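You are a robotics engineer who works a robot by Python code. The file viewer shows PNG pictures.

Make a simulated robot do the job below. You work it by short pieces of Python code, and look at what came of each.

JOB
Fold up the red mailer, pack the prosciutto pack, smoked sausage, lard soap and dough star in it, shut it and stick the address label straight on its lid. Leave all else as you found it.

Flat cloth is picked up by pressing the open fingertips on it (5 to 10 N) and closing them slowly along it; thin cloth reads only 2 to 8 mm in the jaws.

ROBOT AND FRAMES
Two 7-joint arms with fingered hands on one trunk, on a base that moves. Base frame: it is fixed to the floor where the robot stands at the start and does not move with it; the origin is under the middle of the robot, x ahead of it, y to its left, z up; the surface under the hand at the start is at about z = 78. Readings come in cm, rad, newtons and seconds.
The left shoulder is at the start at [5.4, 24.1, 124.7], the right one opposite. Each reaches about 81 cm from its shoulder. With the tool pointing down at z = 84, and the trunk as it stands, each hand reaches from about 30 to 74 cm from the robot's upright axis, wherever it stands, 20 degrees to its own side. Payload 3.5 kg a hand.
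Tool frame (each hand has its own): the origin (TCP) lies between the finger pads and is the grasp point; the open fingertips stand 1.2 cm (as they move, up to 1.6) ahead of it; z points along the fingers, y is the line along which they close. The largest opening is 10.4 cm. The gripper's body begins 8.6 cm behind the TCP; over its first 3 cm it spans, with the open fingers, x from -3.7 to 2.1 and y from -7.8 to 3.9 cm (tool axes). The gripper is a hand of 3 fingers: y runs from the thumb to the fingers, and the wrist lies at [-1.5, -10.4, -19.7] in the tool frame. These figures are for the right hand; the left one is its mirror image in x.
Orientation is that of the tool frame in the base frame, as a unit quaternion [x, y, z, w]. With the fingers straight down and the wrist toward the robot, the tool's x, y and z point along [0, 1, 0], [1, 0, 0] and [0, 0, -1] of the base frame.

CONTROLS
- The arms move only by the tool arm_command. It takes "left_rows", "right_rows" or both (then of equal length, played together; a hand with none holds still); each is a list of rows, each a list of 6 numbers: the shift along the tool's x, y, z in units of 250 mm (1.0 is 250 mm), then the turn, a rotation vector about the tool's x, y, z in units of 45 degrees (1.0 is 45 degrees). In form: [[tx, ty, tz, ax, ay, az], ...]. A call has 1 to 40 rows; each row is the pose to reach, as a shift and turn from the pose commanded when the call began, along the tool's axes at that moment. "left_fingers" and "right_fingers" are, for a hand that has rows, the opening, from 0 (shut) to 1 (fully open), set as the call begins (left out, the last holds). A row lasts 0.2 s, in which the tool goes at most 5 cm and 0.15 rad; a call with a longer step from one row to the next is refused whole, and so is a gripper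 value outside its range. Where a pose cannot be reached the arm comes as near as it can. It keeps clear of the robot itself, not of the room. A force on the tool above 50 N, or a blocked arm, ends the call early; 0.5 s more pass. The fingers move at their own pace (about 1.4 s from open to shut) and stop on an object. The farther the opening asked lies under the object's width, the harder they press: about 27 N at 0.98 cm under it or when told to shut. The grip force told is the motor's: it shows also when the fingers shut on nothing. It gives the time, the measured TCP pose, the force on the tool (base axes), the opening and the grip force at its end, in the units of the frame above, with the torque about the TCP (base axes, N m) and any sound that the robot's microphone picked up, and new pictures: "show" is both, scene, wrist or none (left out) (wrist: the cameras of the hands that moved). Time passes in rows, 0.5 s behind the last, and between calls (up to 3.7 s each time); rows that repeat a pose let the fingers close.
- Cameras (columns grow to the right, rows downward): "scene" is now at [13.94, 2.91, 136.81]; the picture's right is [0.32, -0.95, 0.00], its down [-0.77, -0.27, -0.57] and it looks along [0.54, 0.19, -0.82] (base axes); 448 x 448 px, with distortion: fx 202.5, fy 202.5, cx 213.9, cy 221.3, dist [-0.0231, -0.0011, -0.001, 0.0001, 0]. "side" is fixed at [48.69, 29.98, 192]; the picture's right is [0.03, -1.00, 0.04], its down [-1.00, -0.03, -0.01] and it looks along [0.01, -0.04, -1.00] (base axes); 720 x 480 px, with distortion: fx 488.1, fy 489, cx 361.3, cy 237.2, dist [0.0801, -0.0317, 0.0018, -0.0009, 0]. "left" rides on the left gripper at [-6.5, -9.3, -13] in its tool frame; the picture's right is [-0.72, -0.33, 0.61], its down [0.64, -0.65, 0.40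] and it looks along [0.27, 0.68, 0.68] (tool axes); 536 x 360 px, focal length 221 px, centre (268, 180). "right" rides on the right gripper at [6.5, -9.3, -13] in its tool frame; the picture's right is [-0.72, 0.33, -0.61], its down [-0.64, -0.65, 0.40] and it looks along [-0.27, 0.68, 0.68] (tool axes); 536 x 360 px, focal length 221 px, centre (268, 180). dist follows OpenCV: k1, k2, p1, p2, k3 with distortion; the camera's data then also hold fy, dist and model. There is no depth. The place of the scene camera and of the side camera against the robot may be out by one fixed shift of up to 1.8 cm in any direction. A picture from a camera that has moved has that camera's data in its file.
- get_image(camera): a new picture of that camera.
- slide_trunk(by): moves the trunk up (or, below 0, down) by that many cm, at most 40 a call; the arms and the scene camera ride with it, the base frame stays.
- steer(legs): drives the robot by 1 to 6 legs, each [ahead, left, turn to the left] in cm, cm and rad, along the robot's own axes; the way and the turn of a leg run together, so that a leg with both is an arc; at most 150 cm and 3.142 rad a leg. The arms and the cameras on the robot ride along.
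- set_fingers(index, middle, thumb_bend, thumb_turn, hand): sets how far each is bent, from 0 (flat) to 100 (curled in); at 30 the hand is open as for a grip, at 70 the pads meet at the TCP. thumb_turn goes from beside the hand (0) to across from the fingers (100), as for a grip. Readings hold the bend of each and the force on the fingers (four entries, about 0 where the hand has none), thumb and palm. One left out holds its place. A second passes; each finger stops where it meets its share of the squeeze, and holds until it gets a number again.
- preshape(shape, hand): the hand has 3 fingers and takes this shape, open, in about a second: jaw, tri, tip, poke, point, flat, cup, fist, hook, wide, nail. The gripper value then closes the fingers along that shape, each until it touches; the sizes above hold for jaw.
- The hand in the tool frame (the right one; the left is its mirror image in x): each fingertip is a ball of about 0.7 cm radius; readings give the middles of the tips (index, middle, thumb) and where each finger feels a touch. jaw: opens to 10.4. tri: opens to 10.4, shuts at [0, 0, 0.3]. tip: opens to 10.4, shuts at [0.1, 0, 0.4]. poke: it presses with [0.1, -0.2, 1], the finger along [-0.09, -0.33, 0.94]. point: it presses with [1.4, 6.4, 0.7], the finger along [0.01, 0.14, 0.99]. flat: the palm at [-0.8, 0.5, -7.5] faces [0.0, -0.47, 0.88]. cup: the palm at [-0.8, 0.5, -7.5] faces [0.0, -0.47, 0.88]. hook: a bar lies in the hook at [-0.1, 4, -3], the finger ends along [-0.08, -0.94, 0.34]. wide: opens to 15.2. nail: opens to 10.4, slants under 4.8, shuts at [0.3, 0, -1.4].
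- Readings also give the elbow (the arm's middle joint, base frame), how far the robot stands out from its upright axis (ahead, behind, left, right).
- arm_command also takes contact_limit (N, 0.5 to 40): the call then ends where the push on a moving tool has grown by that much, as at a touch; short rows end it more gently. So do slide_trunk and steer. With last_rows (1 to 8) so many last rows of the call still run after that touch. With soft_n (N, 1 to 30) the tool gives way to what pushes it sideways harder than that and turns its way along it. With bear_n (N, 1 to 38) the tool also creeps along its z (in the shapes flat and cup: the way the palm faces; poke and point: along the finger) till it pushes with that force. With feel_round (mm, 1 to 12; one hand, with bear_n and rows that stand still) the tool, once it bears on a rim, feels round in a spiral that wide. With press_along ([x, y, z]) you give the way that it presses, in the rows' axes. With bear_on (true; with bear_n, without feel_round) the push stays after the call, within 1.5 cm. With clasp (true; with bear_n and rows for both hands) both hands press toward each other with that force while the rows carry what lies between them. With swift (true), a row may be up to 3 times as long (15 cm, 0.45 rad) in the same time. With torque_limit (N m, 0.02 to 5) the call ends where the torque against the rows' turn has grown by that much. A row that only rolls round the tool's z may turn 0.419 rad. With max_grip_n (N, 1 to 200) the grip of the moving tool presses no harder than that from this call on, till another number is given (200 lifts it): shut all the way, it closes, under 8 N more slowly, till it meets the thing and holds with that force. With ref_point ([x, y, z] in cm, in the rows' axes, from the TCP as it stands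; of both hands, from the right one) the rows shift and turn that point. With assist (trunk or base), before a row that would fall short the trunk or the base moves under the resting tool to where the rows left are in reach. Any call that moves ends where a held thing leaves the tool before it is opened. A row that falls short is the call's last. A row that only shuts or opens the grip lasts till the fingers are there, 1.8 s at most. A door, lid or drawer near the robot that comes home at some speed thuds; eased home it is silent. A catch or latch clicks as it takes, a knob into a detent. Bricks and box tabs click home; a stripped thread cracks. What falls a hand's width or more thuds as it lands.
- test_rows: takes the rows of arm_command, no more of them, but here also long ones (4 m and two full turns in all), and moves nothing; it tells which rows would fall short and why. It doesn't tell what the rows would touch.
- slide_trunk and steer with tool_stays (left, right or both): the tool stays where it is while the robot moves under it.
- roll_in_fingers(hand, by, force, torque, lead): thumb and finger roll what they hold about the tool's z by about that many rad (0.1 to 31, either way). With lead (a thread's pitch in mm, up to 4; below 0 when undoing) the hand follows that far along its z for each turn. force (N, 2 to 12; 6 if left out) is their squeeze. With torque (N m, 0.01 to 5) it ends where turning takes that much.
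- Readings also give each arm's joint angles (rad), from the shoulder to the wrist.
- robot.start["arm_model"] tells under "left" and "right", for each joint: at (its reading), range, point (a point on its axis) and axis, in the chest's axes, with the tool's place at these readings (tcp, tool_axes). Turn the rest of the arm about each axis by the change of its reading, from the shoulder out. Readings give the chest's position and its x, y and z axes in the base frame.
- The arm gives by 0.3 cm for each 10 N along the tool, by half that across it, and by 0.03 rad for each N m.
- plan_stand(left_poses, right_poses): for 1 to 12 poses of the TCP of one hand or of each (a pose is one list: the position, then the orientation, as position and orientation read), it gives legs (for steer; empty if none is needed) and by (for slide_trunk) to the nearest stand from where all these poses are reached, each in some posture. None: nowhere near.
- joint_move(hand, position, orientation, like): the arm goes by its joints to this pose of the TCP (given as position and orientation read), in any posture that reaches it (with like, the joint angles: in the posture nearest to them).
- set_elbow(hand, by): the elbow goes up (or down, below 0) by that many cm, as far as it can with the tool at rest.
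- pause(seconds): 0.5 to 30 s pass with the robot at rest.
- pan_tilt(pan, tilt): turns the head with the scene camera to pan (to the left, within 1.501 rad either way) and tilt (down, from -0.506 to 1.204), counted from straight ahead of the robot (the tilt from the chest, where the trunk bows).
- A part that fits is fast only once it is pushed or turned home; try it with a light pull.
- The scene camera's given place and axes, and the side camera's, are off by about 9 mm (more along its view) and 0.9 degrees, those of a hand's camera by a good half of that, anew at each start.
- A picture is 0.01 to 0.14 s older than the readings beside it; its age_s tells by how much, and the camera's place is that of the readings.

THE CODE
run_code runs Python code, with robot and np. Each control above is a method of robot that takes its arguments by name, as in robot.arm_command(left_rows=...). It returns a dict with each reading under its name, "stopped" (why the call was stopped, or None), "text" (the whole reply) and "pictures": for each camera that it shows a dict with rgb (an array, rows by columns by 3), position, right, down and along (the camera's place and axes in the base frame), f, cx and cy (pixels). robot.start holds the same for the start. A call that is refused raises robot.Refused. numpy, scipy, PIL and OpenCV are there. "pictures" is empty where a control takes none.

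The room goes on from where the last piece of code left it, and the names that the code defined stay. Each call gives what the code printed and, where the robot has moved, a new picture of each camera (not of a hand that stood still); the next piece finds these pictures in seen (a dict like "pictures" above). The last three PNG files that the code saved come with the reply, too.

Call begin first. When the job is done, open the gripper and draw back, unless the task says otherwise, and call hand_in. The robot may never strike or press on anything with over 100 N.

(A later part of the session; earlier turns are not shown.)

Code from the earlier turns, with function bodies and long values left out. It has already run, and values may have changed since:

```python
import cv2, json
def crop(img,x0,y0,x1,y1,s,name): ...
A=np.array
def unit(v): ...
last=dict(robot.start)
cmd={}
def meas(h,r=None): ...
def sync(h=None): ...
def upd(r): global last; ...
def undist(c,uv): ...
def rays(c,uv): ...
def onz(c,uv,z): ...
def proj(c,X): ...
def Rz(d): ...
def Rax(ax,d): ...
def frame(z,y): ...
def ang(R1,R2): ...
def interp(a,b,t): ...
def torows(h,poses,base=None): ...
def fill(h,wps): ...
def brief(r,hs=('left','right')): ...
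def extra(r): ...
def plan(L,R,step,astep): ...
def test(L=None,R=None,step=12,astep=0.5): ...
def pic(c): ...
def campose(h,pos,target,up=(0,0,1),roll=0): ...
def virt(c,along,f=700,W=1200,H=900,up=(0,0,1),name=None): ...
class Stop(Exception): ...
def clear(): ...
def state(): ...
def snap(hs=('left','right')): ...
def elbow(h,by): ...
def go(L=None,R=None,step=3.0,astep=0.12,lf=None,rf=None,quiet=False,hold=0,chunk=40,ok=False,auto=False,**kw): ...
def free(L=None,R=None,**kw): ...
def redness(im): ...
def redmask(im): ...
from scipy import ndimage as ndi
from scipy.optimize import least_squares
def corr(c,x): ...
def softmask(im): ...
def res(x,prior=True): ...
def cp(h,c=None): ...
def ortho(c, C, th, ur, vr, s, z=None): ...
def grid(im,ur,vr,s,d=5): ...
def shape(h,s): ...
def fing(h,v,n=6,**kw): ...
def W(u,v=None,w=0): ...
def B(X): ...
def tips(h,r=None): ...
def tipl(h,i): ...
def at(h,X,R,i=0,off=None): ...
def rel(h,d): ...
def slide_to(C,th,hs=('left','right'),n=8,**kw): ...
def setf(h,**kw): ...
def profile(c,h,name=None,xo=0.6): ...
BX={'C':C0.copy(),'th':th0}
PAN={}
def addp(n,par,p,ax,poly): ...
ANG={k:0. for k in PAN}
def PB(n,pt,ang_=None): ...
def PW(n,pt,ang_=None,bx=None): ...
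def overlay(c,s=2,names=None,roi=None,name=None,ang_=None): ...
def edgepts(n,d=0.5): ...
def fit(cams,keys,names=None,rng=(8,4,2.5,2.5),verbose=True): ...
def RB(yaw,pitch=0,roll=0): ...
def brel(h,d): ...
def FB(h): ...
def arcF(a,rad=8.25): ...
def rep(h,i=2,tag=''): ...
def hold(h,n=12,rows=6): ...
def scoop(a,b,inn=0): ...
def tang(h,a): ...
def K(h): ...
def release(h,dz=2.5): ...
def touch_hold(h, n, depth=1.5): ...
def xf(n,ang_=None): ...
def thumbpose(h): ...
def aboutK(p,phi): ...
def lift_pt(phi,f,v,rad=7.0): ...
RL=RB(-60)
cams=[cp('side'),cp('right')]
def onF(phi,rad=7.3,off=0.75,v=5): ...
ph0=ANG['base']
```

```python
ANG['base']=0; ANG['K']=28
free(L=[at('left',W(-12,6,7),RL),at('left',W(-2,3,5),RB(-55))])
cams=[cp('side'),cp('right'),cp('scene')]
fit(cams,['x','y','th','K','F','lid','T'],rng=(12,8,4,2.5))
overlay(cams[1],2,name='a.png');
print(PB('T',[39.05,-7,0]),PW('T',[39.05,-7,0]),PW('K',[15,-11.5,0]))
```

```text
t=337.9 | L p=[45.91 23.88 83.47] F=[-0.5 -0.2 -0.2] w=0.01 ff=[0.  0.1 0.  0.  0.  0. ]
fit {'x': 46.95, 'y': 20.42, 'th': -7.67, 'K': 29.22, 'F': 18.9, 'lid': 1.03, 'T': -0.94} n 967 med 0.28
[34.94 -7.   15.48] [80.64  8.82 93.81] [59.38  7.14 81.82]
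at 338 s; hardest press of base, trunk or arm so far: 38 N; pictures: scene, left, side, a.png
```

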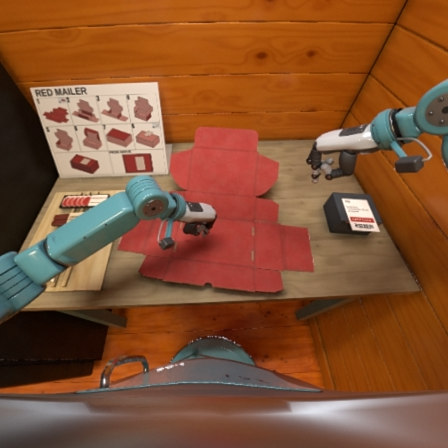

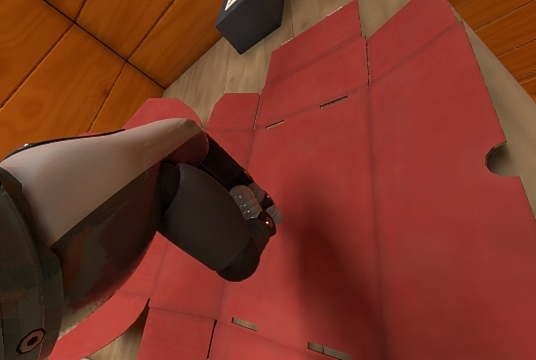

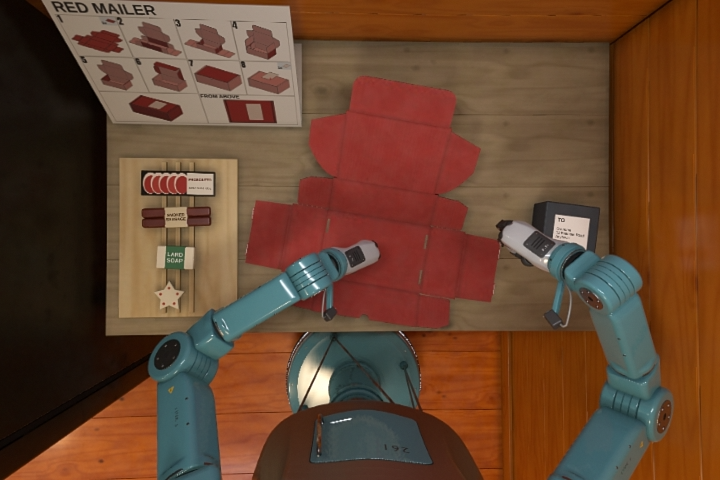

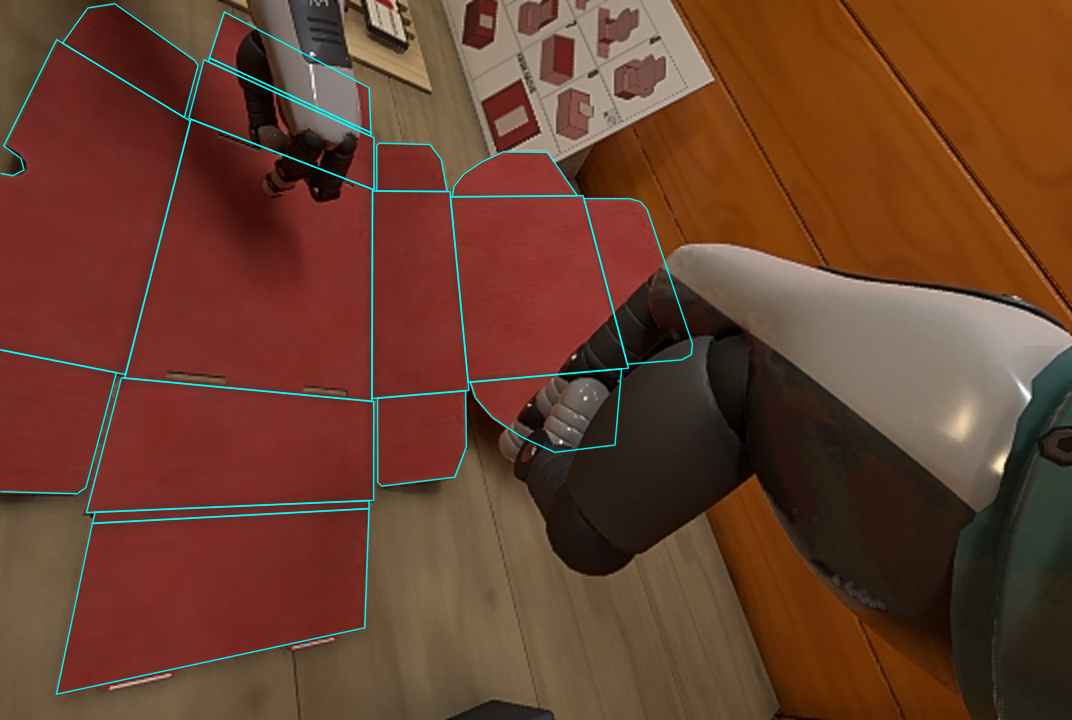

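```python
RL=RB(-45,22)
free(L=[at('left',W(-1,2,4),RL)]); go(L=[at('left',W(-1,2,1.05),RL)],step=1,hold=1); touch_hold('left',16)
def hookpt(Kk,lid,u=28.7,v=-14,off=-1.0):
    a=dict(ANG); a['K']=Kk; a['lid']=lid; return PB('DR',[u,v,off],a)
RR=RB(3,3)
K0=ANG['K']
path=[hookpt(K0,1,u=31.5,off=8),hookpt(K0,1,u=32.3,off=2),hookpt(K0,1,u=31.8,off=-1.8),hookpt(K0,1,off=-1.8)]
print(A(path))
test(R=[at('right',W(p),RR) for p in path])
free(R=[at('right',W(18,-18,24),RB(20)),at('right',W(path[0]),RR)]); state()
```

```text
t=339.6 | L p=[46.34 22.67 82.45] F=[0.3 1.5 0.3] w=0.01 ff=[0.  0.  0.  0.  0.  0.1]
t=340.8 | L p=[46.21 22.94 79.53] F=[-0.3  0.2  0.3] w=0.01 ff=[0.  0.  0.1 0.  0.1 0.1]
t=343.0 | L p=[46.33 22.69 79.01] F=[-1.6  2.2 15.7] w=0.01 ff=[15.3  0.   0.   0.1  0.   0. ] ERR 0.62/0.017
[[ 24.33 -14.    18.69]
 [ 28.04 -14.    13.91]
 [ 29.52 -14.    10.38]
 [ 26.84 -14.     8.81]]
every row is in reach
right fingertips at the last pose, as now bent (base frame): [[71.8, 2.8, 87.1], [71.2, 1.8, 92.1], [71.3, 3.3, 91.5]]
t=347.9 | R p=[69.48  2.84 97.27] F=[0.8 0.1 0.3] w=0.01 ff=[0.  0.1 0.  0.  0.  0. ] ERR 0.34/0.006
left [46.29 22.57 79.21] z [ 0.23 -0.32 -0.92] y [ 0.56 -0.73  0.39] elb [18.49, 58.14, 96.02] q [0.478, 0.473, -0.934, 1.705, 0.658, -0.508, -0.091] poke 0.01
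right [69.48  2.84 97.27] z [ 0.05  0.   -1.  ] y [ 1.   -0.08  0.05] elb [33.37, -9.17, 108.5] q [1.162, 0.302, -0.7, 1.178, 0.426, -1.323, 0.567] poke 0.01
clear [16.18 19.32] chest [4.81, 21.96, 121.86]
at 348 s; hardest press of base, trunk or arm so far: 38 N; pictures: scene, right, left, side
```

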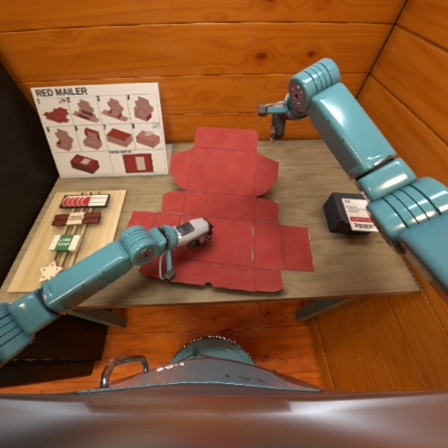

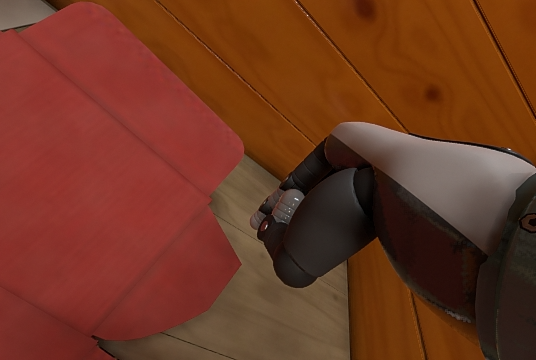

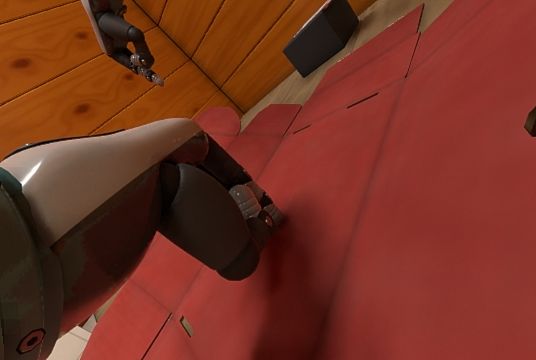

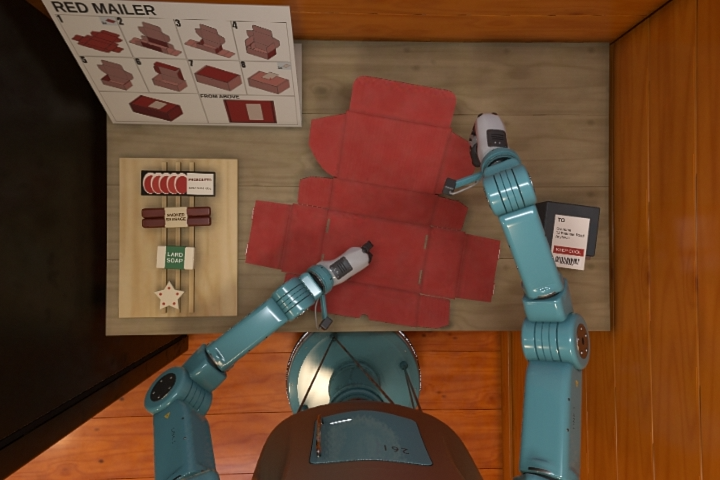

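```python
fit([cp('side'),cp('right')],['x','y','th','K','lid']); K0=ANG['K']
path=[hookpt(K0,1,u=32.3,off=2),hookpt(K0,1,u=31.8,off=-1.8),hookpt(K0,1,off=-1.8)]
go(R=[at('right',W(p),RR) for p in path],step=1,hold=2,quiet=True); rep('right',0)
for Kk,l in ((35,3),(45,6),(60,8),(75,8)):
    prev=ANG['K']
    go(R=[at('right',W(hookpt(k,l)),RR) for k in np.linspace(prev,Kk,4)[1:]],step=1,hold=2,quiet=True); rep('right',0,Kk)
    ANG['K']=Kk; ANG['lid']=l
cams=[cp('side'),cp('right'),cp('scene')]
fit(cams,['x','y','th','K','lid','DR'],rng=(8,6,4,2.5))
overlay(cams[2],3,roi=(100,60,360,320),name='a.png');
```

```text
fit {'x': 46.96, 'y': 20.43, 'th': -7.61, 'K': 31.72, 'lid': -3.69} n 431 med 0.28
 [ 26.5  -14.18   9.67] F [ 2.19 -0.58  0.84] other [ 2.88 -2.56 16.45] [[0.61, -0.1, -2.18], None, None] [0.8, 0.0, 0.0, 0.0, 0.1, 0.1]
35 [ 25.31 -14.14  11.66] F [ 0.51 -0.2   0.01] other [ 3.37 -2.83 16.29] [[0.49, -0.09, -1.87], None, None] [1.0, 0.1, 0.0, 0.0, 0.0, 0.0]
45 [ 22.79 -14.06  14.82] F [ 0.55  0.21 -0.08] other [ 3.58 -2.59 16.32] [[0.37, 0.05, -0.91], None, None] [1.4, 0.0, 0.0, 0.1, 0.0, 0.0]
60 [ 17.48 -14.14  18.53] F [ 0.9  -0.14 -0.5 ] other [ 3.63 -2.5  16.62] [[0.27, -0.65, -0.22], None, None] [0.8, 0.0, 0.1, 0.0, 0.0, 0.0]
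75 [ 11.92 -14.06  20.58] F [ 0.95 -0.02 -0.7 ] other [ 2.8  -2.72 16.26] [[0.36, -1.48, -0.24], None, None] [1.2, 0.0, 0.0, 0.0, 0.0, 0.1]
fit {'x': 46.93, 'y': 20.49, 'th': -7.66, 'K': 76.36, 'lid': 7.31, 'DR': 2.07} n 669 med 0.38
at 360 s; hardest press of base, trunk or arm so far: 38 N; pictures: scene, right, side, a.png
```

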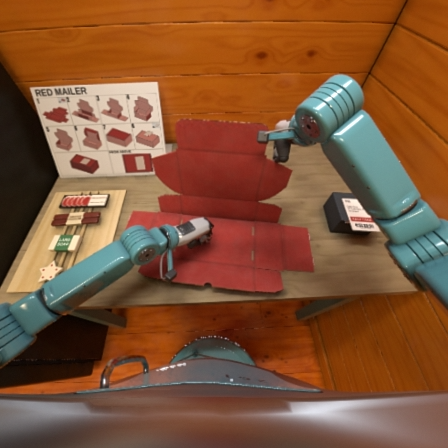

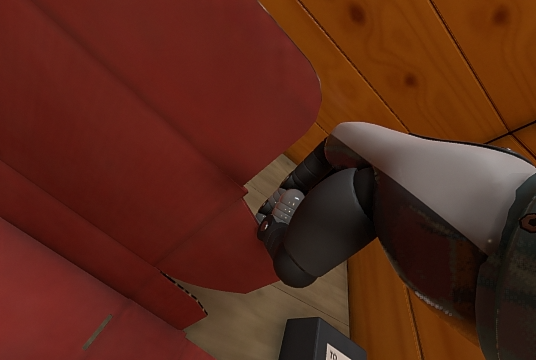

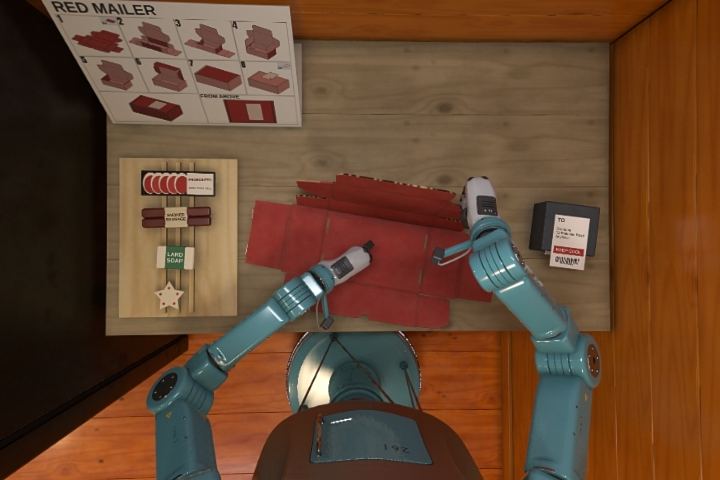

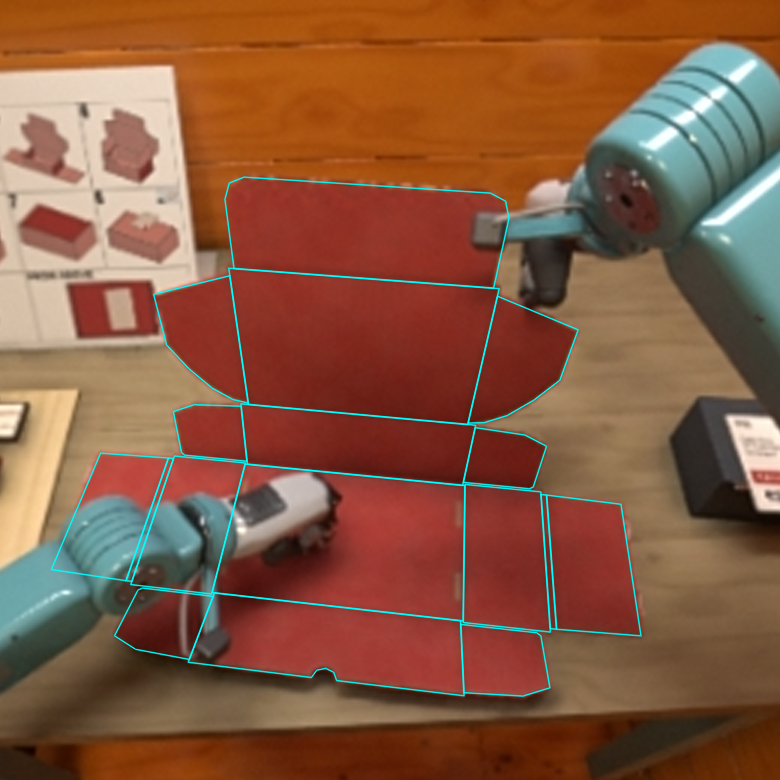

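```python
def swingK(k0,k1,l0,l1,n=6,**kw):
    return go(R=[at('right',W(hookpt(k,l,u=28.4)),RR) for k,l in zip(np.linspace(k0,k1,n+1)[1:],np.linspace(l0,l1,n+1)[1:])],step=1,quiet=True,**kw)
swingK(75,92,8,8,hold=2); rep('right',0,92)
swingK(92,105,8,8,hold=2); rep('right',0,105)
ANG['K']=105; ANG['lid']=8
cams=[cp('side'),cp('right'),cp('scene')]
fit(cams,['K','lid','DR'],rng=(8,6,4,2.5))
for i in range(3):
    upd(robot.pause(seconds=3)); print(last['right_finger forces'],FB('right'))
swingK(105,75,8,0,hold=2); rep('right',0,75)
ANG['K']=85; ANG['lid']=2; ANG['DR']=0
for i in range(2):
    cams=[cp('side'),cp('right'),cp('scene')]
    fit(cams,['x','y','th','K','lid','DR','T'],rng=(10,6,4,2.5))
    upd(robot.pause(seconds=5))
overlay(cams[2],3,roi=(100,60,360,320),name='a.png');
```

```text
92 [  6.53 -14.11  20.68] F [ 1.04 -0.06 -0.45] other [ 3.17 -3.   16.39] [[0.34, -1.26, 0.04], None, None] [1.0, 0.1, 0.0, 0.0, 0.1, 0.0]
105 [  1.7  -14.26  19.59] F [ 1.06 -0.27  0.16] other [ 3.53 -2.95 16.18] [[0.4, -1.25, 0.08], None, None] [0.9, 0.0, 0.0, 0.0, 0.0, 0.0]
fit {'K': 92.93, 'lid': 23.43, 'DR': 11.81} n 730 med 0.25
[0.7, 0.1, 0.1, 0.1, 0.0, 0.1] [0.81 0.02 0.25]
[0.5, 0.1, 0.0, 0.1, 0.0, 0.1] [ 0.48 -0.02  0.37]
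[0.5, 0.1, 0.0, 0.1, 0.1, 0.0] [ 0.43 -0.01  0.27]
75 [ 14.45 -14.28  19.46] F [-0.23 -0.08  0.09] other [ 3.23 -2.85 16.45] None [0.0, 0.0, 0.0, 0.0, 0.0, 0.0]
fit {'x': 46.92, 'y': 20.49, 'th': -7.69, 'K': 80.03, 'lid': -1.6, 'DR': 0.77, 'T': 3.27} n 685 med 0.28
fit {'x': 46.91, 'y': 20.5, 'th': -7.7, 'K': 80.26, 'lid': -2.02, 'DR': 0.52, 'T': 3.65} n 690 med 0.29
at 388 s; hardest press of base, trunk or arm so far: 38 N; pictures: scene, right, side, a.png
```

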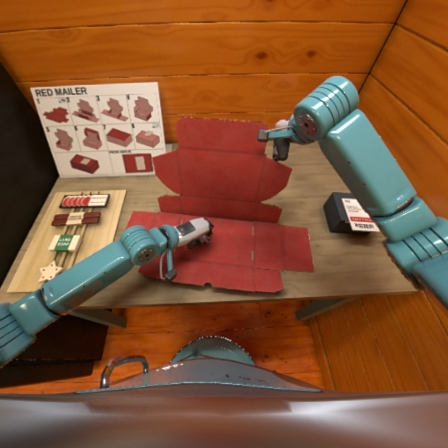

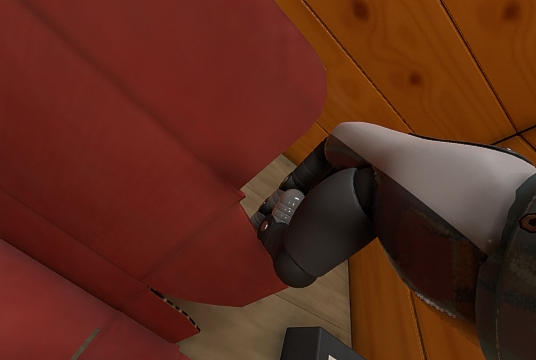

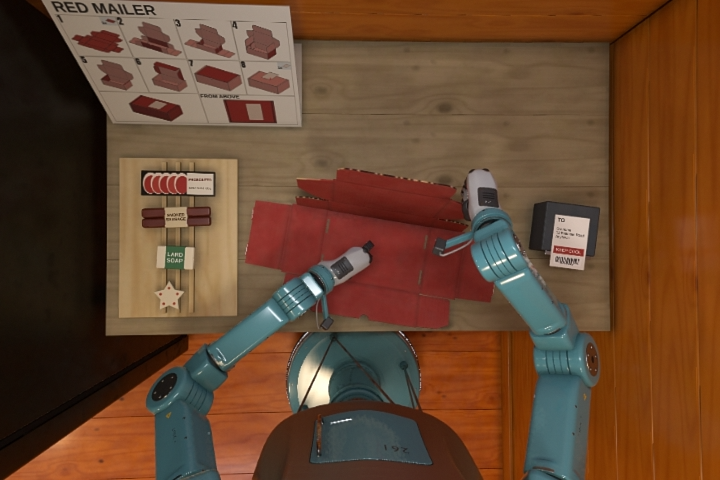

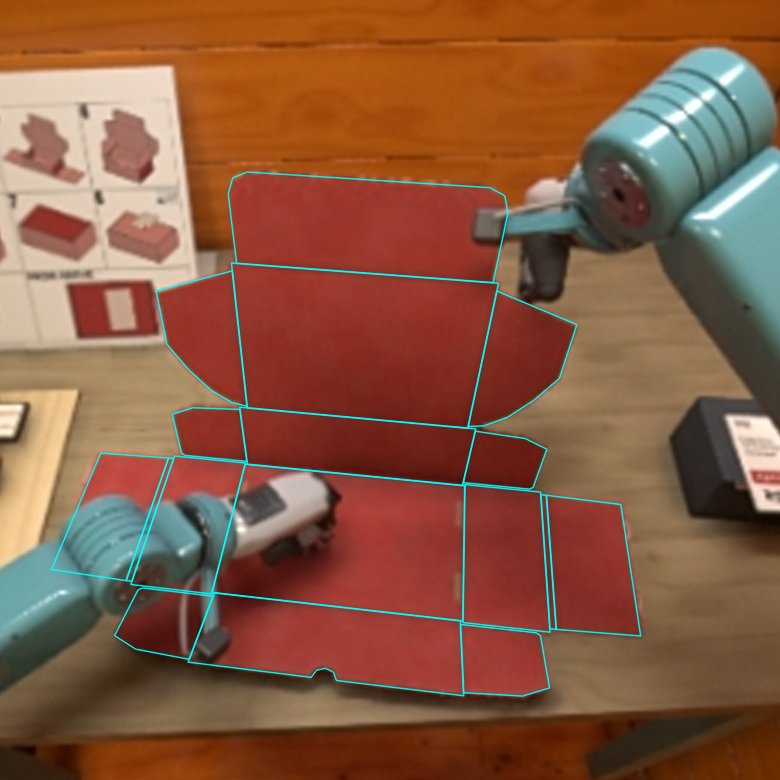

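```python
swingK(75,103,0,8,n=8,hold=2); rep('right',0,103)
ANG['K']=95; ANG['lid']=14; ANG['DR']=6
prev=103
for k in (107,110,113):
    swingK(prev,k,8,8,n=2,hold=1); f0=last['right_finger forces'][0]; upd(robot.pause(seconds=4)); print(k,f0,last['right_finger forces'][0]); prev=k
    fit([cp('side'),cp('right'),cp('scene')],['K','lid','DR'],rng=(8,6,4,2.5))
upd(robot.pause(seconds=4))
swingK(113,78,8,0,hold=2); rep('right',0,75)
ANG['K']=87; ANG['lid']=0; ANG['DR']=0
upd(robot.pause(seconds=3))
cams=[cp('side'),cp('right'),cp('scene'),cp('left')]
fit(cams,['x','y','th','K','lid','DR','T','F'],rng=(10,6,4,2.5))
overlay(cams[2],3,roi=(100,60,360,320),name='a.png');
```

```text
103 [  2.3  -13.74  20.  ] F [ 0.13 -0.05  0.  ] other [ 1.73 -2.6  16.25] [[0.39, -0.82, 0.41], None, None] [0.5, 0.0, 0.0, 0.1, 0.0, 0.1]
107 0.5 0.5
fit {'K': 92.92, 'lid': 16.47, 'DR': 25.44} n 694 med 0.25
110 0.5 0.4
fit {'K': 92.93, 'lid': 0.64, 'DR': 35.4} n 829 med 0.25
113 0.6 0.6
fit {'K': 93.1, 'lid': 0.42, 'DR': 44.19} n 744 med 0.25
75 [ 11.76 -14.05  19.97] F [ 0.18 -0.36  0.48] other [-2.3   0.89 14.52] None [0.0, 0.1, 0.0, 0.0, 0.0, 0.1]
fit {'x': 47.13, 'y': 20.31, 'th': -7.94, 'K': 92.88, 'lid': 4.48, 'DR': -1.28, 'T': -3.76, 'F': 18.58} n 821 med 0.28
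at 419 s; hardest press of base, trunk or arm so far: 38 N; pictures: scene, right, side, a.png
```

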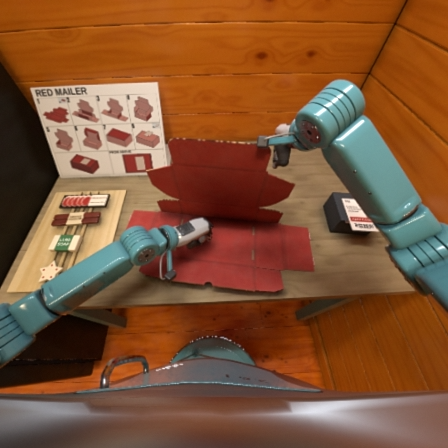

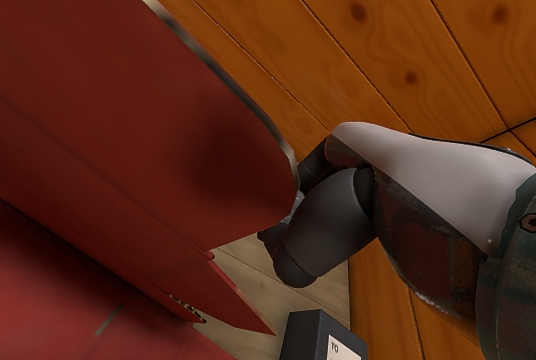

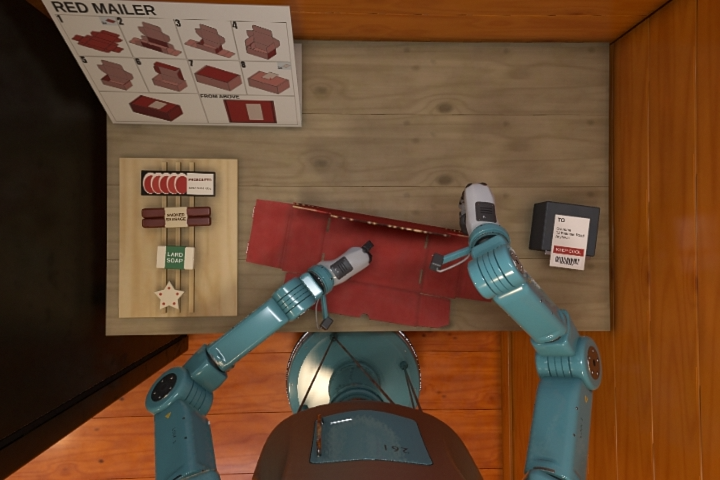

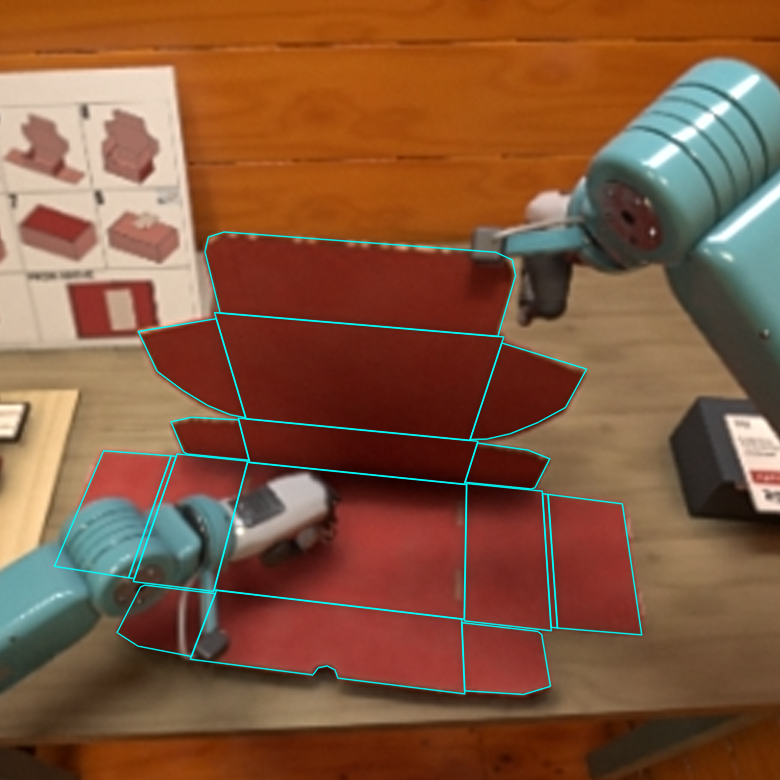

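```python
go(R=[brel('right',[0,0,4]),brel('right',[0,-7,5])],step=1.5,quiet=True)
free(R=[(W(2,-27,20),RB(45,0)),(W(2,-25,14),RB(60,15))]); state()
def fit(cams,keys,names=None,rng=(8,4,2.5,2.5),verbose=True,minang=7):
    names=names or [n for n in PAN if n[0]!='P']
    E={n:edgepts(n) for n in names}; E={n:e for n,e in E.items() if len(e[0])}
    def unpack(x):
        a=dict(ANG); bx={'C':BX['C'].copy(),'th':BX['th']}
        for k,v in zip(keys,x):
            if k=='x': bx['C'][0]=v
            elif k=='y': bx['C'][1]=v
            elif k=='th': bx['th']=v
            else: a[k]=v
        return a,bx
    x=A([BX['C'][0] if k=='x' else BX['C'][1] if k=='y' else BX['th'] if k=='th' else ANG[k] for k in keys],float)
    RM=[]
    for c in cams:
        a,b=redness(c['rgb']); RM.append(cv2.GaussianBlur(np.clip((a-0.15)/0.28,0,1)*np.clip((0.16-b)/0.08,0,1)*np.clip((c['rgb'][...,0]-20)/20.,0,1),(0,0),0.6))
    for rg in rng:
        a,bx=unpack(x); obs=[]
        for c,rm in zip(cams,RM):
            sil=np.zeros(rm.shape,np.uint8)
            for n in PAN:
                X=PW(n,PAN[n]['poly'],a,bx)
                if np.all((X-c['position'])@c['along']>1): cv2.fillPoly(sil,[np.round(proj(c,X)*16).astype(np.int32)],1,cv2.LINE_8,4)
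            for n,(p,tg) in E.items():
                X=PW(n,p,a,bx); nn=Rz(bx['th'])@xf(n,a)[0][:,2]
                if abs(nn@unit(X.mean(0)-c['position']))<np.sin(np.radians(minang)): continue
                uv=proj(c,X); t=proj(c,PW(n,p+tg*.1,a,bx))-uv; t/=np.linalg.norm(t,axis=1)[:,None]; nr=t[:,::-1]*[1,-1]
                cen=proj(c,PW(n,PAN[n]['poly'].mean(0)[None],a,bx))[0]; nr*=np.sign(((uv-cen)*nr).sum(1))[:,None]
                o=uv+3*nr; outside=ndi.map_coordinates(sil,[o[:,1],o[:,0]],order=0,cval=1)==0
                ss=np.arange(-rg,rg+.01,.25); Q=uv[:,None]+ss[None,:,None]*nr[:,None]
                val=ndi.map_coordinates(rm,[Q[...,1],Q[...,0]],order=1,cval=np.nan)
                g=val[:,:-8]-val[:,8:]; g=np.nan_to_num(g,nan=-1); j=g.argmax(1); ok=outside&(g.max(1)>0.5)&((X-c['position'])@c['along']>2)&(j>0)&(j<g.shape[1]-1)
                if ok.any(): obs.append((c,n,p[ok],(uv+ss[j+4][:,None]*nr)[ok],nr[ok]))
        x0=x.copy()
        def f(x):
            a,bx=unpack(x)
            return np.concatenate([((proj(c,PW(n,p,a,bx))-q)*nr).sum(1) for c,n,p,q,nr in obs]+[(x-x0)*0.05])
        s=least_squares(f,x,loss='cauchy',f_scale=max(0.5,rg/5)); x=s.x
    a,bx=unpack(x); ANG.update(a); BX.update(bx)
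    sd=np.sqrt(np.diag(np.linalg.inv(s.jac.T@s.jac)))*2
    if verbose: print('fit',' '.join('%s=%.2f(%.1f)'%z for z in zip(keys,x,sd)),'n',len(s.fun),'med',round(float(np.median(np.abs(s.fun))),2))
cams=[cp('side'),cp('right'),cp('scene')]
fit(cams,['x','y','th','K','lid','DR','DL','T','F'],rng=(10,6,4,2.5))
overlay(cams[1],2,name='a.png');
```

```text
right elbow [18.08, -23.09, 102.83] [16.38  5.42] None
t=426.9 | R p=[45.77 -4.73 92.23] F=[ 0.4  0.8 -0.1] w=0.01 ff=[0.  0.  0.  0.1 0.  0.1]
left [46.36 22.58 79.09] z [ 0.23 -0.32 -0.92] y [ 0.56 -0.73  0.39] elb [18.23, 57.76, 95.69] q [0.473, 0.471, -0.93, 1.707, 0.646, -0.506, -0.089] poke 0.01
right [45.77 -4.73 92.23] z [ 0.16  0.21 -0.97] y [0.59 0.76 0.26] elb [11.52, -21.91, 99.16] q [0.195, 0.714, 0.063, 1.97, 1.333, -1.246, -0.644] poke 0.01
clear [16.17  7.13] chest [4.68, 22.08, 121.79]
fit x=47.17(0.0) y=20.21(0.0) th=-8.00(0.1) K=96.27(1.4) lid=-0.68(2.2) DR=2.51(1.4) DL=-0.02(2.1) T=2.29(2.3) F=17.98(1.0) n 739 med 0.28
at 427 s; hardest press of base, trunk or arm so far: 38 N; pictures: scene, right, side, a.png
```

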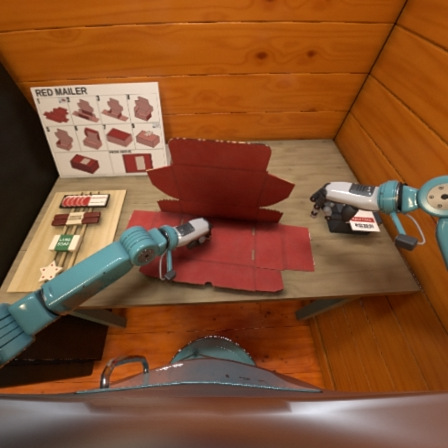

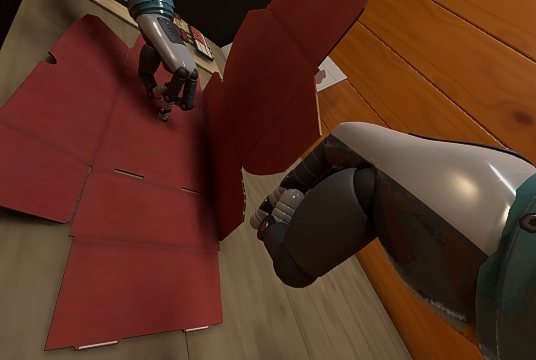

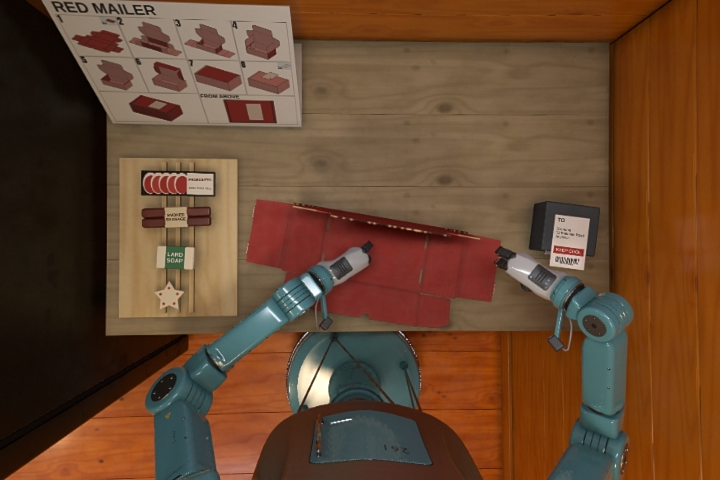

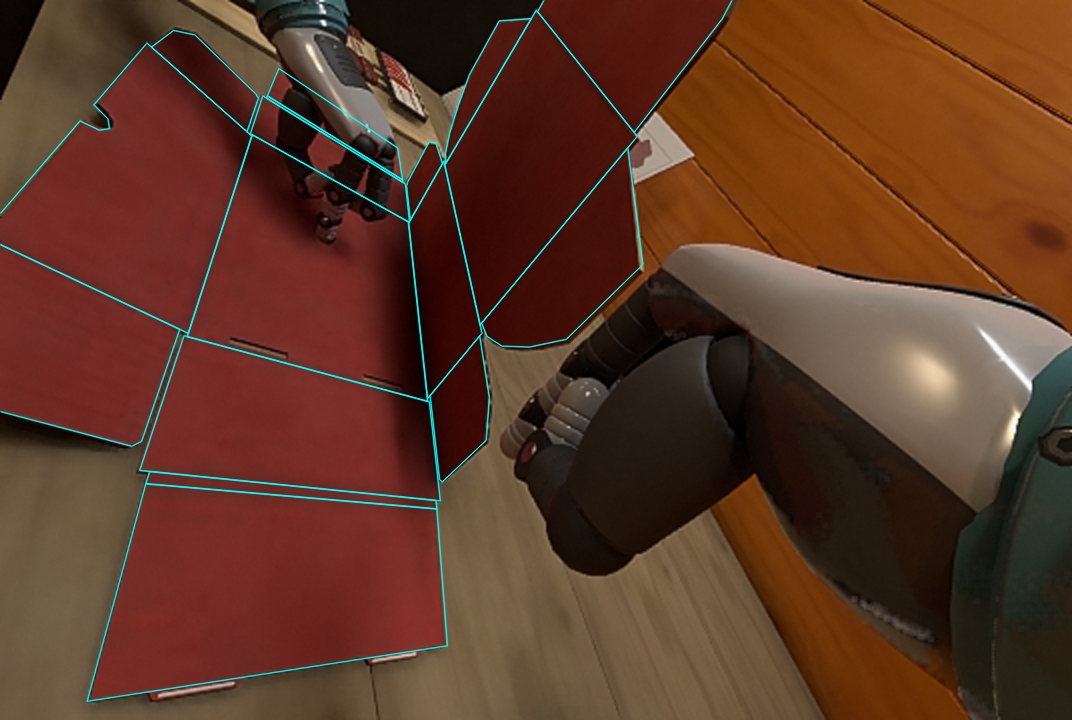

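```python
RR=RB(25,45)
def onK(k,rad=12,v=-6.5,off=0.8):
    a=dict(ANG); a['K']=k; a['lid']=0; return PB('lid',[7.85+rad,v,off],a)
free(R=[at('right',W(0,-16,17),RB(40,30)),at('right',W(onK(112)),RR)]); state()
go(R=[at('right',W(onK(k)),RR) for k in (100,92,85,78)],step=0.6,hold=3,quiet=True); rep('right',0)
upd(robot.pause(seconds=2)); rep('right',0)
go(R=[at('right',W(onK(k)),RR) for k in (85,95,110)],step=0.6,hold=3,quiet=True)
upd(robot.pause(seconds=2))
ANG['K']=88
cams=[cp('side'),cp('right'),cp('scene')]
fit(cams,['x','y','th','K','lid','DR','DL','T','F'],rng=(10,6,4,2.5))
overlay(cams[2],3,roi=(100,60,360,320),name='a.png');
```

```text
t=430.5 | R p=[48.77 12.99 89.39] F=[ 0.6 -0.4  0. ] w=0.01 ff=[0.1 0.  0.  0.  0.  0.1]
left [46.4  22.77 78.96] z [ 0.23 -0.31 -0.92] y [ 0.56 -0.73  0.39] elb [18.4, 57.8, 95.81] q [0.471, 0.471, -0.93, 1.709, 0.642, -0.511, -0.087] poke 0.01
right [48.77 12.99 89.39] z [ 0.68  0.21 -0.71] y [0.68 0.21 0.71] elb [2.18, -1.2, 91.73] q [-0.14, -0.002, -0.251, 2.07, 0.113, -0.394, -0.178] poke 0.01
clear [16.18 28.72] chest [4.67, 22.08, 121.85]
 [ 9.84 -6.57 11.96] F [0.02 0.27 0.4 ] other [-3.61  3.24 15.36] None [0.0, 0.0, 0.0, 0.0, 0.0, 0.1]
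 [ 9.83 -6.56 11.95] F [-0.13 -0.12  0.16] other [-3.66  3.16 15.55] None [0.1, 0.0, 0.0, 0.1, 0.0, 0.0]
fit x=47.11(0.1) y=20.27(0.1) th=-7.86(0.2) K=82.66(1.3) lid=-1.99(1.9) DR=0.45(1.9) DL=0.52(1.3) T=1.36(1.9) F=18.98(1.6) n 664 med 0.28
at 442 s; hardest press of base, trunk or arm so far: 38 N; pictures: scene, right, side, a.png
```

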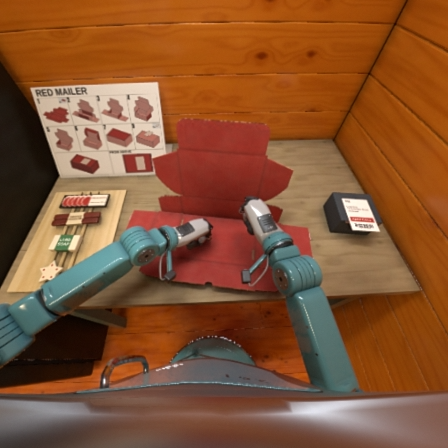

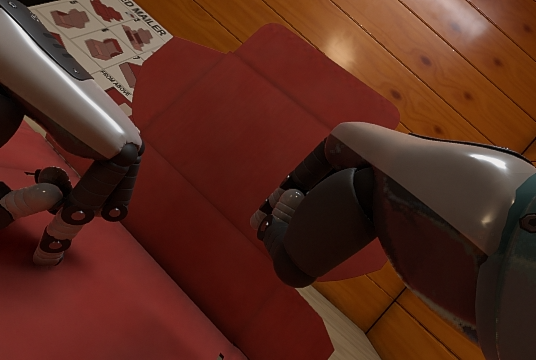

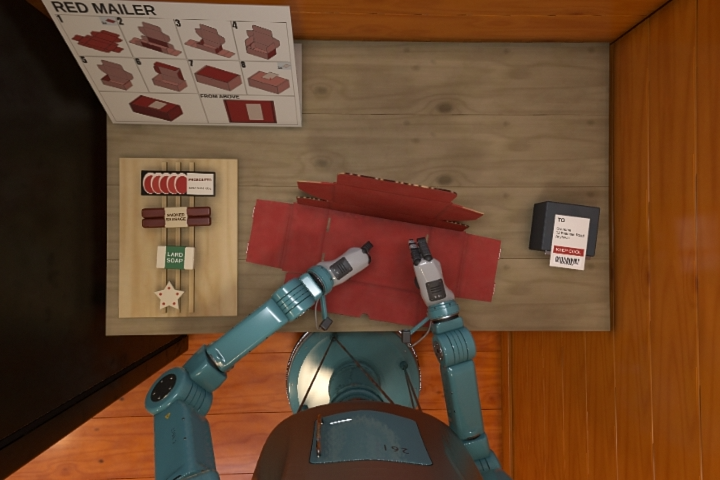

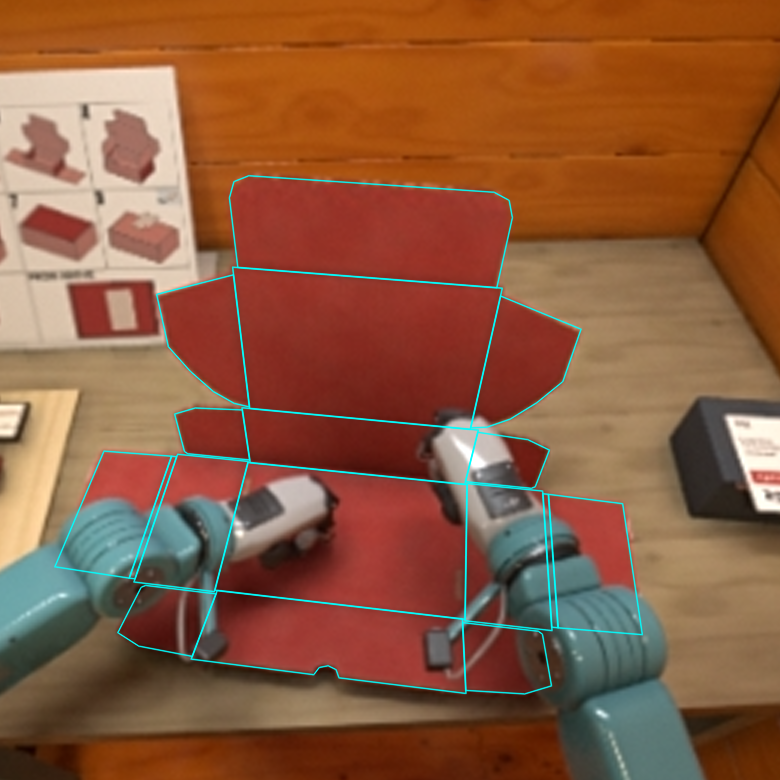

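```python
free(R=[at('right',W(-6,-12,13),RB(30,20)),at('right',W(-12,-9,9),RB(35,4))])
release('left',3)
RL=RB(-62,0)
free(L=[at('left',W(2.5,4,4),RL)]); go(L=[at('left',W(2.5,4,1.1),RL)],step=1,hold=1); touch_hold('left',14)
thumbpose('right')
RR=RB(30,4)
def underF(f,rad=6.9,v=-7):
    a=dict(ANG); a['F']=f; return PB('F',[-7.85-rad,v,-0.95],a)
test(R=[at('right',W(-17.6,-7,5),RR,2),at('right',W(-17.6,-7,1),RR,2)]+[at('right',W(underF(f)),RR,2) for f in (19,50,80,110)])
free(R=[at('right',W(-17.4,-7,5),RR,2)])
go(R=[at('right',W(-17.4,-7,1.2),RR,2),at('right',W(underF(17,7.2)),RR,2)],step=0.6,hold=2,quiet=True); rep('right')
for f in (30,45,60,75,90):
    go(R=[at('right',W(underF(k,7.1)),RR,2) for k in (f-10,f-5,f)],step=0.7,hold=2,quiet=True); rep('right',2,(f,tang('right',f)))
```

```text
t=444.4 | R p=[34.   12.63 87.72] F=[0.4 0.1 0.3] w=0.01 ff=[0.1 0.  0.  0.1 0.  0.1]
t=445.6 | L p=[46.11 22.84 81.1 ] F=[0.8 0.1 0.6] w=0.01 ff=[0.  0.  0.  0.  0.  0.1] ERR 0.95/0.016
t=447.9 | L p=[50.43 24.05 82.68] F=[-0.1 -0.7  0.5] w=0.01 ff=[0.1 0.1 0.  0.  0.1 0. ]
t=448.9 | L p=[50.47 23.95 79.87] F=[ 0.6 -0.4 -0.3] w=0.01 ff=[0.  0.  0.  0.  0.1 0. ]
t=451.2 | L p=[50.49 23.81 79.22] F=[-3.3  0.6 14.1] w=0.01 ff=[13.6  0.   0.1  0.   0.1  0. ] ERR 0.60/0.010
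right nail bend [32.0, 93.0, 32.0, 98.0] tips [[-0.05, 5.64, 0.26], [-0.9, -0.31, -4.78], [-0.02, -5.59, 0.3]] w 9.66
right 0.4 bend [64.0, 93.0, 42.0, 100.0] tips [[0.15, 2.8, -1.51], [-0.87, -0.36, -4.67], [0.12, -2.82, -1.49]] w 4.16 g 0.1 F [-0.8, -0.1, -0.2] ff [0.0, 0.1, 0.0, 0.0, 0.1, 0.0]
[[0.4, -0.63, -5.64], [-0.87, -0.36, -4.67], [0.12, -2.82, -1.49]] [99.0, 93.0, 42.0, 100.0]
every row is in reach
right fingertips at the last pose, as now bent (base frame): [[41.6, 15.2, 89.5], [42.3, 14.0, 88.6], [39.9, 14.2, 85.2]]
t=458.5 | R p=[31.58 16.67 82.2 ] F=[0.4 0.2 0.2] w=3.39 ff=[0.1 0.  0.  0.1 0.  0. ]
 [-14.82  -7.18   1.24] F [ 0.35 -0.19  0.53] other [-4.29  3.27 13.43] None [0.1, 0.0, 0.0, 0.0, 0.1, 0.1]
(30, (np.float64(1.57), np.float64(-0.38))) [-14.28  -6.98   2.6 ] F [-0.46 -0.68 -1.55] other [-4.14  3.52 13.51] [None, None, [-0.12, -2.56, -2.09]] [0.0, 0.0, 0.0, 0.1, 1.7, 0.0]
(45, (np.float64(2.88), np.float64(-1.08))) [-13.48  -7.08   4.21] F [-1.27 -0.84 -2.8 ] other [-2.01  3.08 13.37] [None, None, [-0.15, -2.54, -1.8]] [0.0, 0.1, 0.1, 0.0, 2.8, 0.0]
(60, (np.float64(3.67), np.float64(-1.53))) [-12.33  -6.99   5.6 ] F [-2.41 -1.38 -3.16] other [-0.33  2.89 13.67] [None, None, [-0.13, -2.5, -1.68]] [0.0, 0.0, 0.0, 0.1, 3.5, 0.1]
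(75, (np.float64(3.51), np.float64(-1.31))) [-10.59  -7.     6.55] F [-3.05 -1.15 -2.17] other [ 0.96  1.83 12.95] [None, None, [-0.09, -2.54, -1.54]] [0.0, 0.1, 0.0, 0.0, 3.3, 0.1]
(90, (np.float64(3.31), np.float64(-1.32))) [-8.82 -7.    7.14] F [-3.31 -0.73 -1.32] other [ 1.61  1.31 12.87] [None, None, [-0.16, -2.43, -1.45]] [0.0, 0.1, 0.0, 0.1, 3.1, 0.1]
at 468 s; hardest press of base, trunk or arm so far: 38 N; pictures: scene, right, left, side
```

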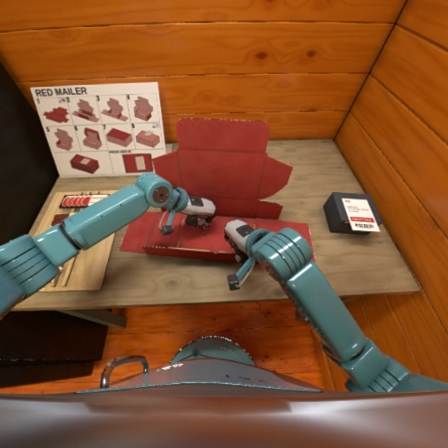

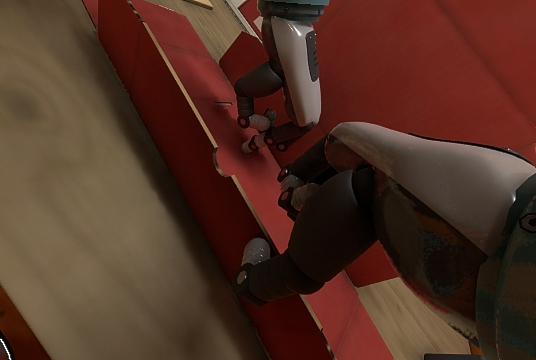

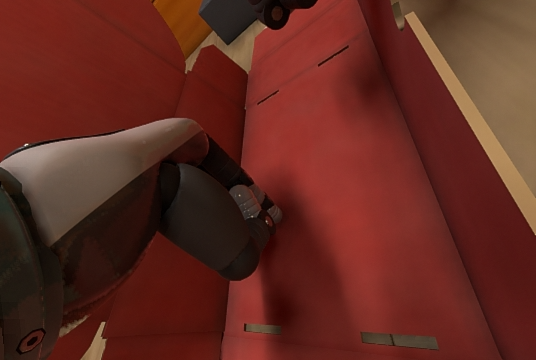

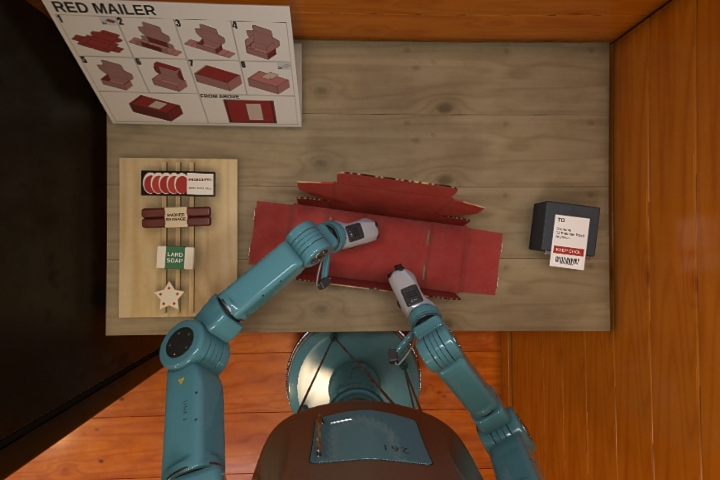

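```python
hold('left',20)
ANG['F']=85
def allcams(): return [cp('side'),cp('right'),cp('scene'),cp('left')]
fit([cp('side'),cp('scene')],['x','y','th','K','lid'],names=['SL','SR','IL','IR','T','DL','DR','eKL','eKR','lid'],rng=(10,6,4,2.5))
fit([cp('right'),cp('scene'),cp('left')],['F'],names=['F','eFL','eFR'],rng=(10,6,4,2.5))
print(B(tips('right')[2]))
RR=cmd['right'][1]
for f in (95,103,110):
    go(R=[at('right',W(underF(f,7.1)),RR,2)],step=0.5,hold=2,quiet=True); rep('right',2,(f,tang('right',f)))
for i in range(3):
    upd(robot.pause(seconds=2)); print(last['right_finger forces'][4])
for f in (100,92,85,78,70):
    go(R=[at('right',W(underF(f,7.1)),RR,2)],step=0.5,hold=2,quiet=True); print(f,last['right_finger forces'][4])
ANG['F']=88
cams=allcams(); fit(cams,['x','y','th','K','lid','F'],rng=(10,6,4,2.5))
overlay(cams[2],3,roi=(100,60,360,320),name='a.png');overlay(cams[1],2,name='b.png');
```

```text
t=470.0 | L p=[50.75 23.75 79.26] F=[ 1.6 -1.  21.2] w=0.01 ff=[21.2  0.   0.   0.   0.   0. ]
fit x=47.64(0.1) y=19.82(0.1) th=-5.72(0.2) K=82.48(1.1) lid=-1.28(1.5) n 435 med 0.28
fit F=54.20(40.0) n 1 med 0.0
[-9.56 -6.38  7.15]
(95, (np.float64(2.72), np.float64(-1.15))) [-8.27 -6.94  7.16] F [-2.81  1.32 -0.91] other [ 0.1  -0.09 21.79] [None, None, [-0.02, -2.4, -0.7]] [0.0, 0.0, 0.0, 0.1, 3.0, 0.0]
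(103, (np.float64(2.69), np.float64(-1.61))) [-7.31 -7.06  7.17] F [-2.98  0.57 -0.96] other [ 0.09  0.64 21.51] [None, None, [-0.1, -2.41, -0.61]] [0.0, 0.0, 0.0, 0.0, 3.2, 0.0]
(110, (np.float64(3.49), np.float64(-1.16))) [-6.33 -7.09  7.01] F [-3.67  0.95  0.1 ] other [ 0.19  0.76 21.86] [None, None, [-0.15, -2.32, -0.59]] [0.0, 0.0, 0.0, 0.1, 3.3, 0.0]
2.8
2.5
2.3
100 1.0
92 0.5
85 0.0
78 0.1
70 0.0
fit x=47.61(0.1) y=19.83(0.1) th=-5.76(0.1) K=81.89(1.0) lid=-0.51(1.4) F=84.97(0.9) n 637 med 0.35
at 484 s; hardest press of base, trunk or arm so far: 38 N; pictures: scene, right, side, a.png, b.png
```

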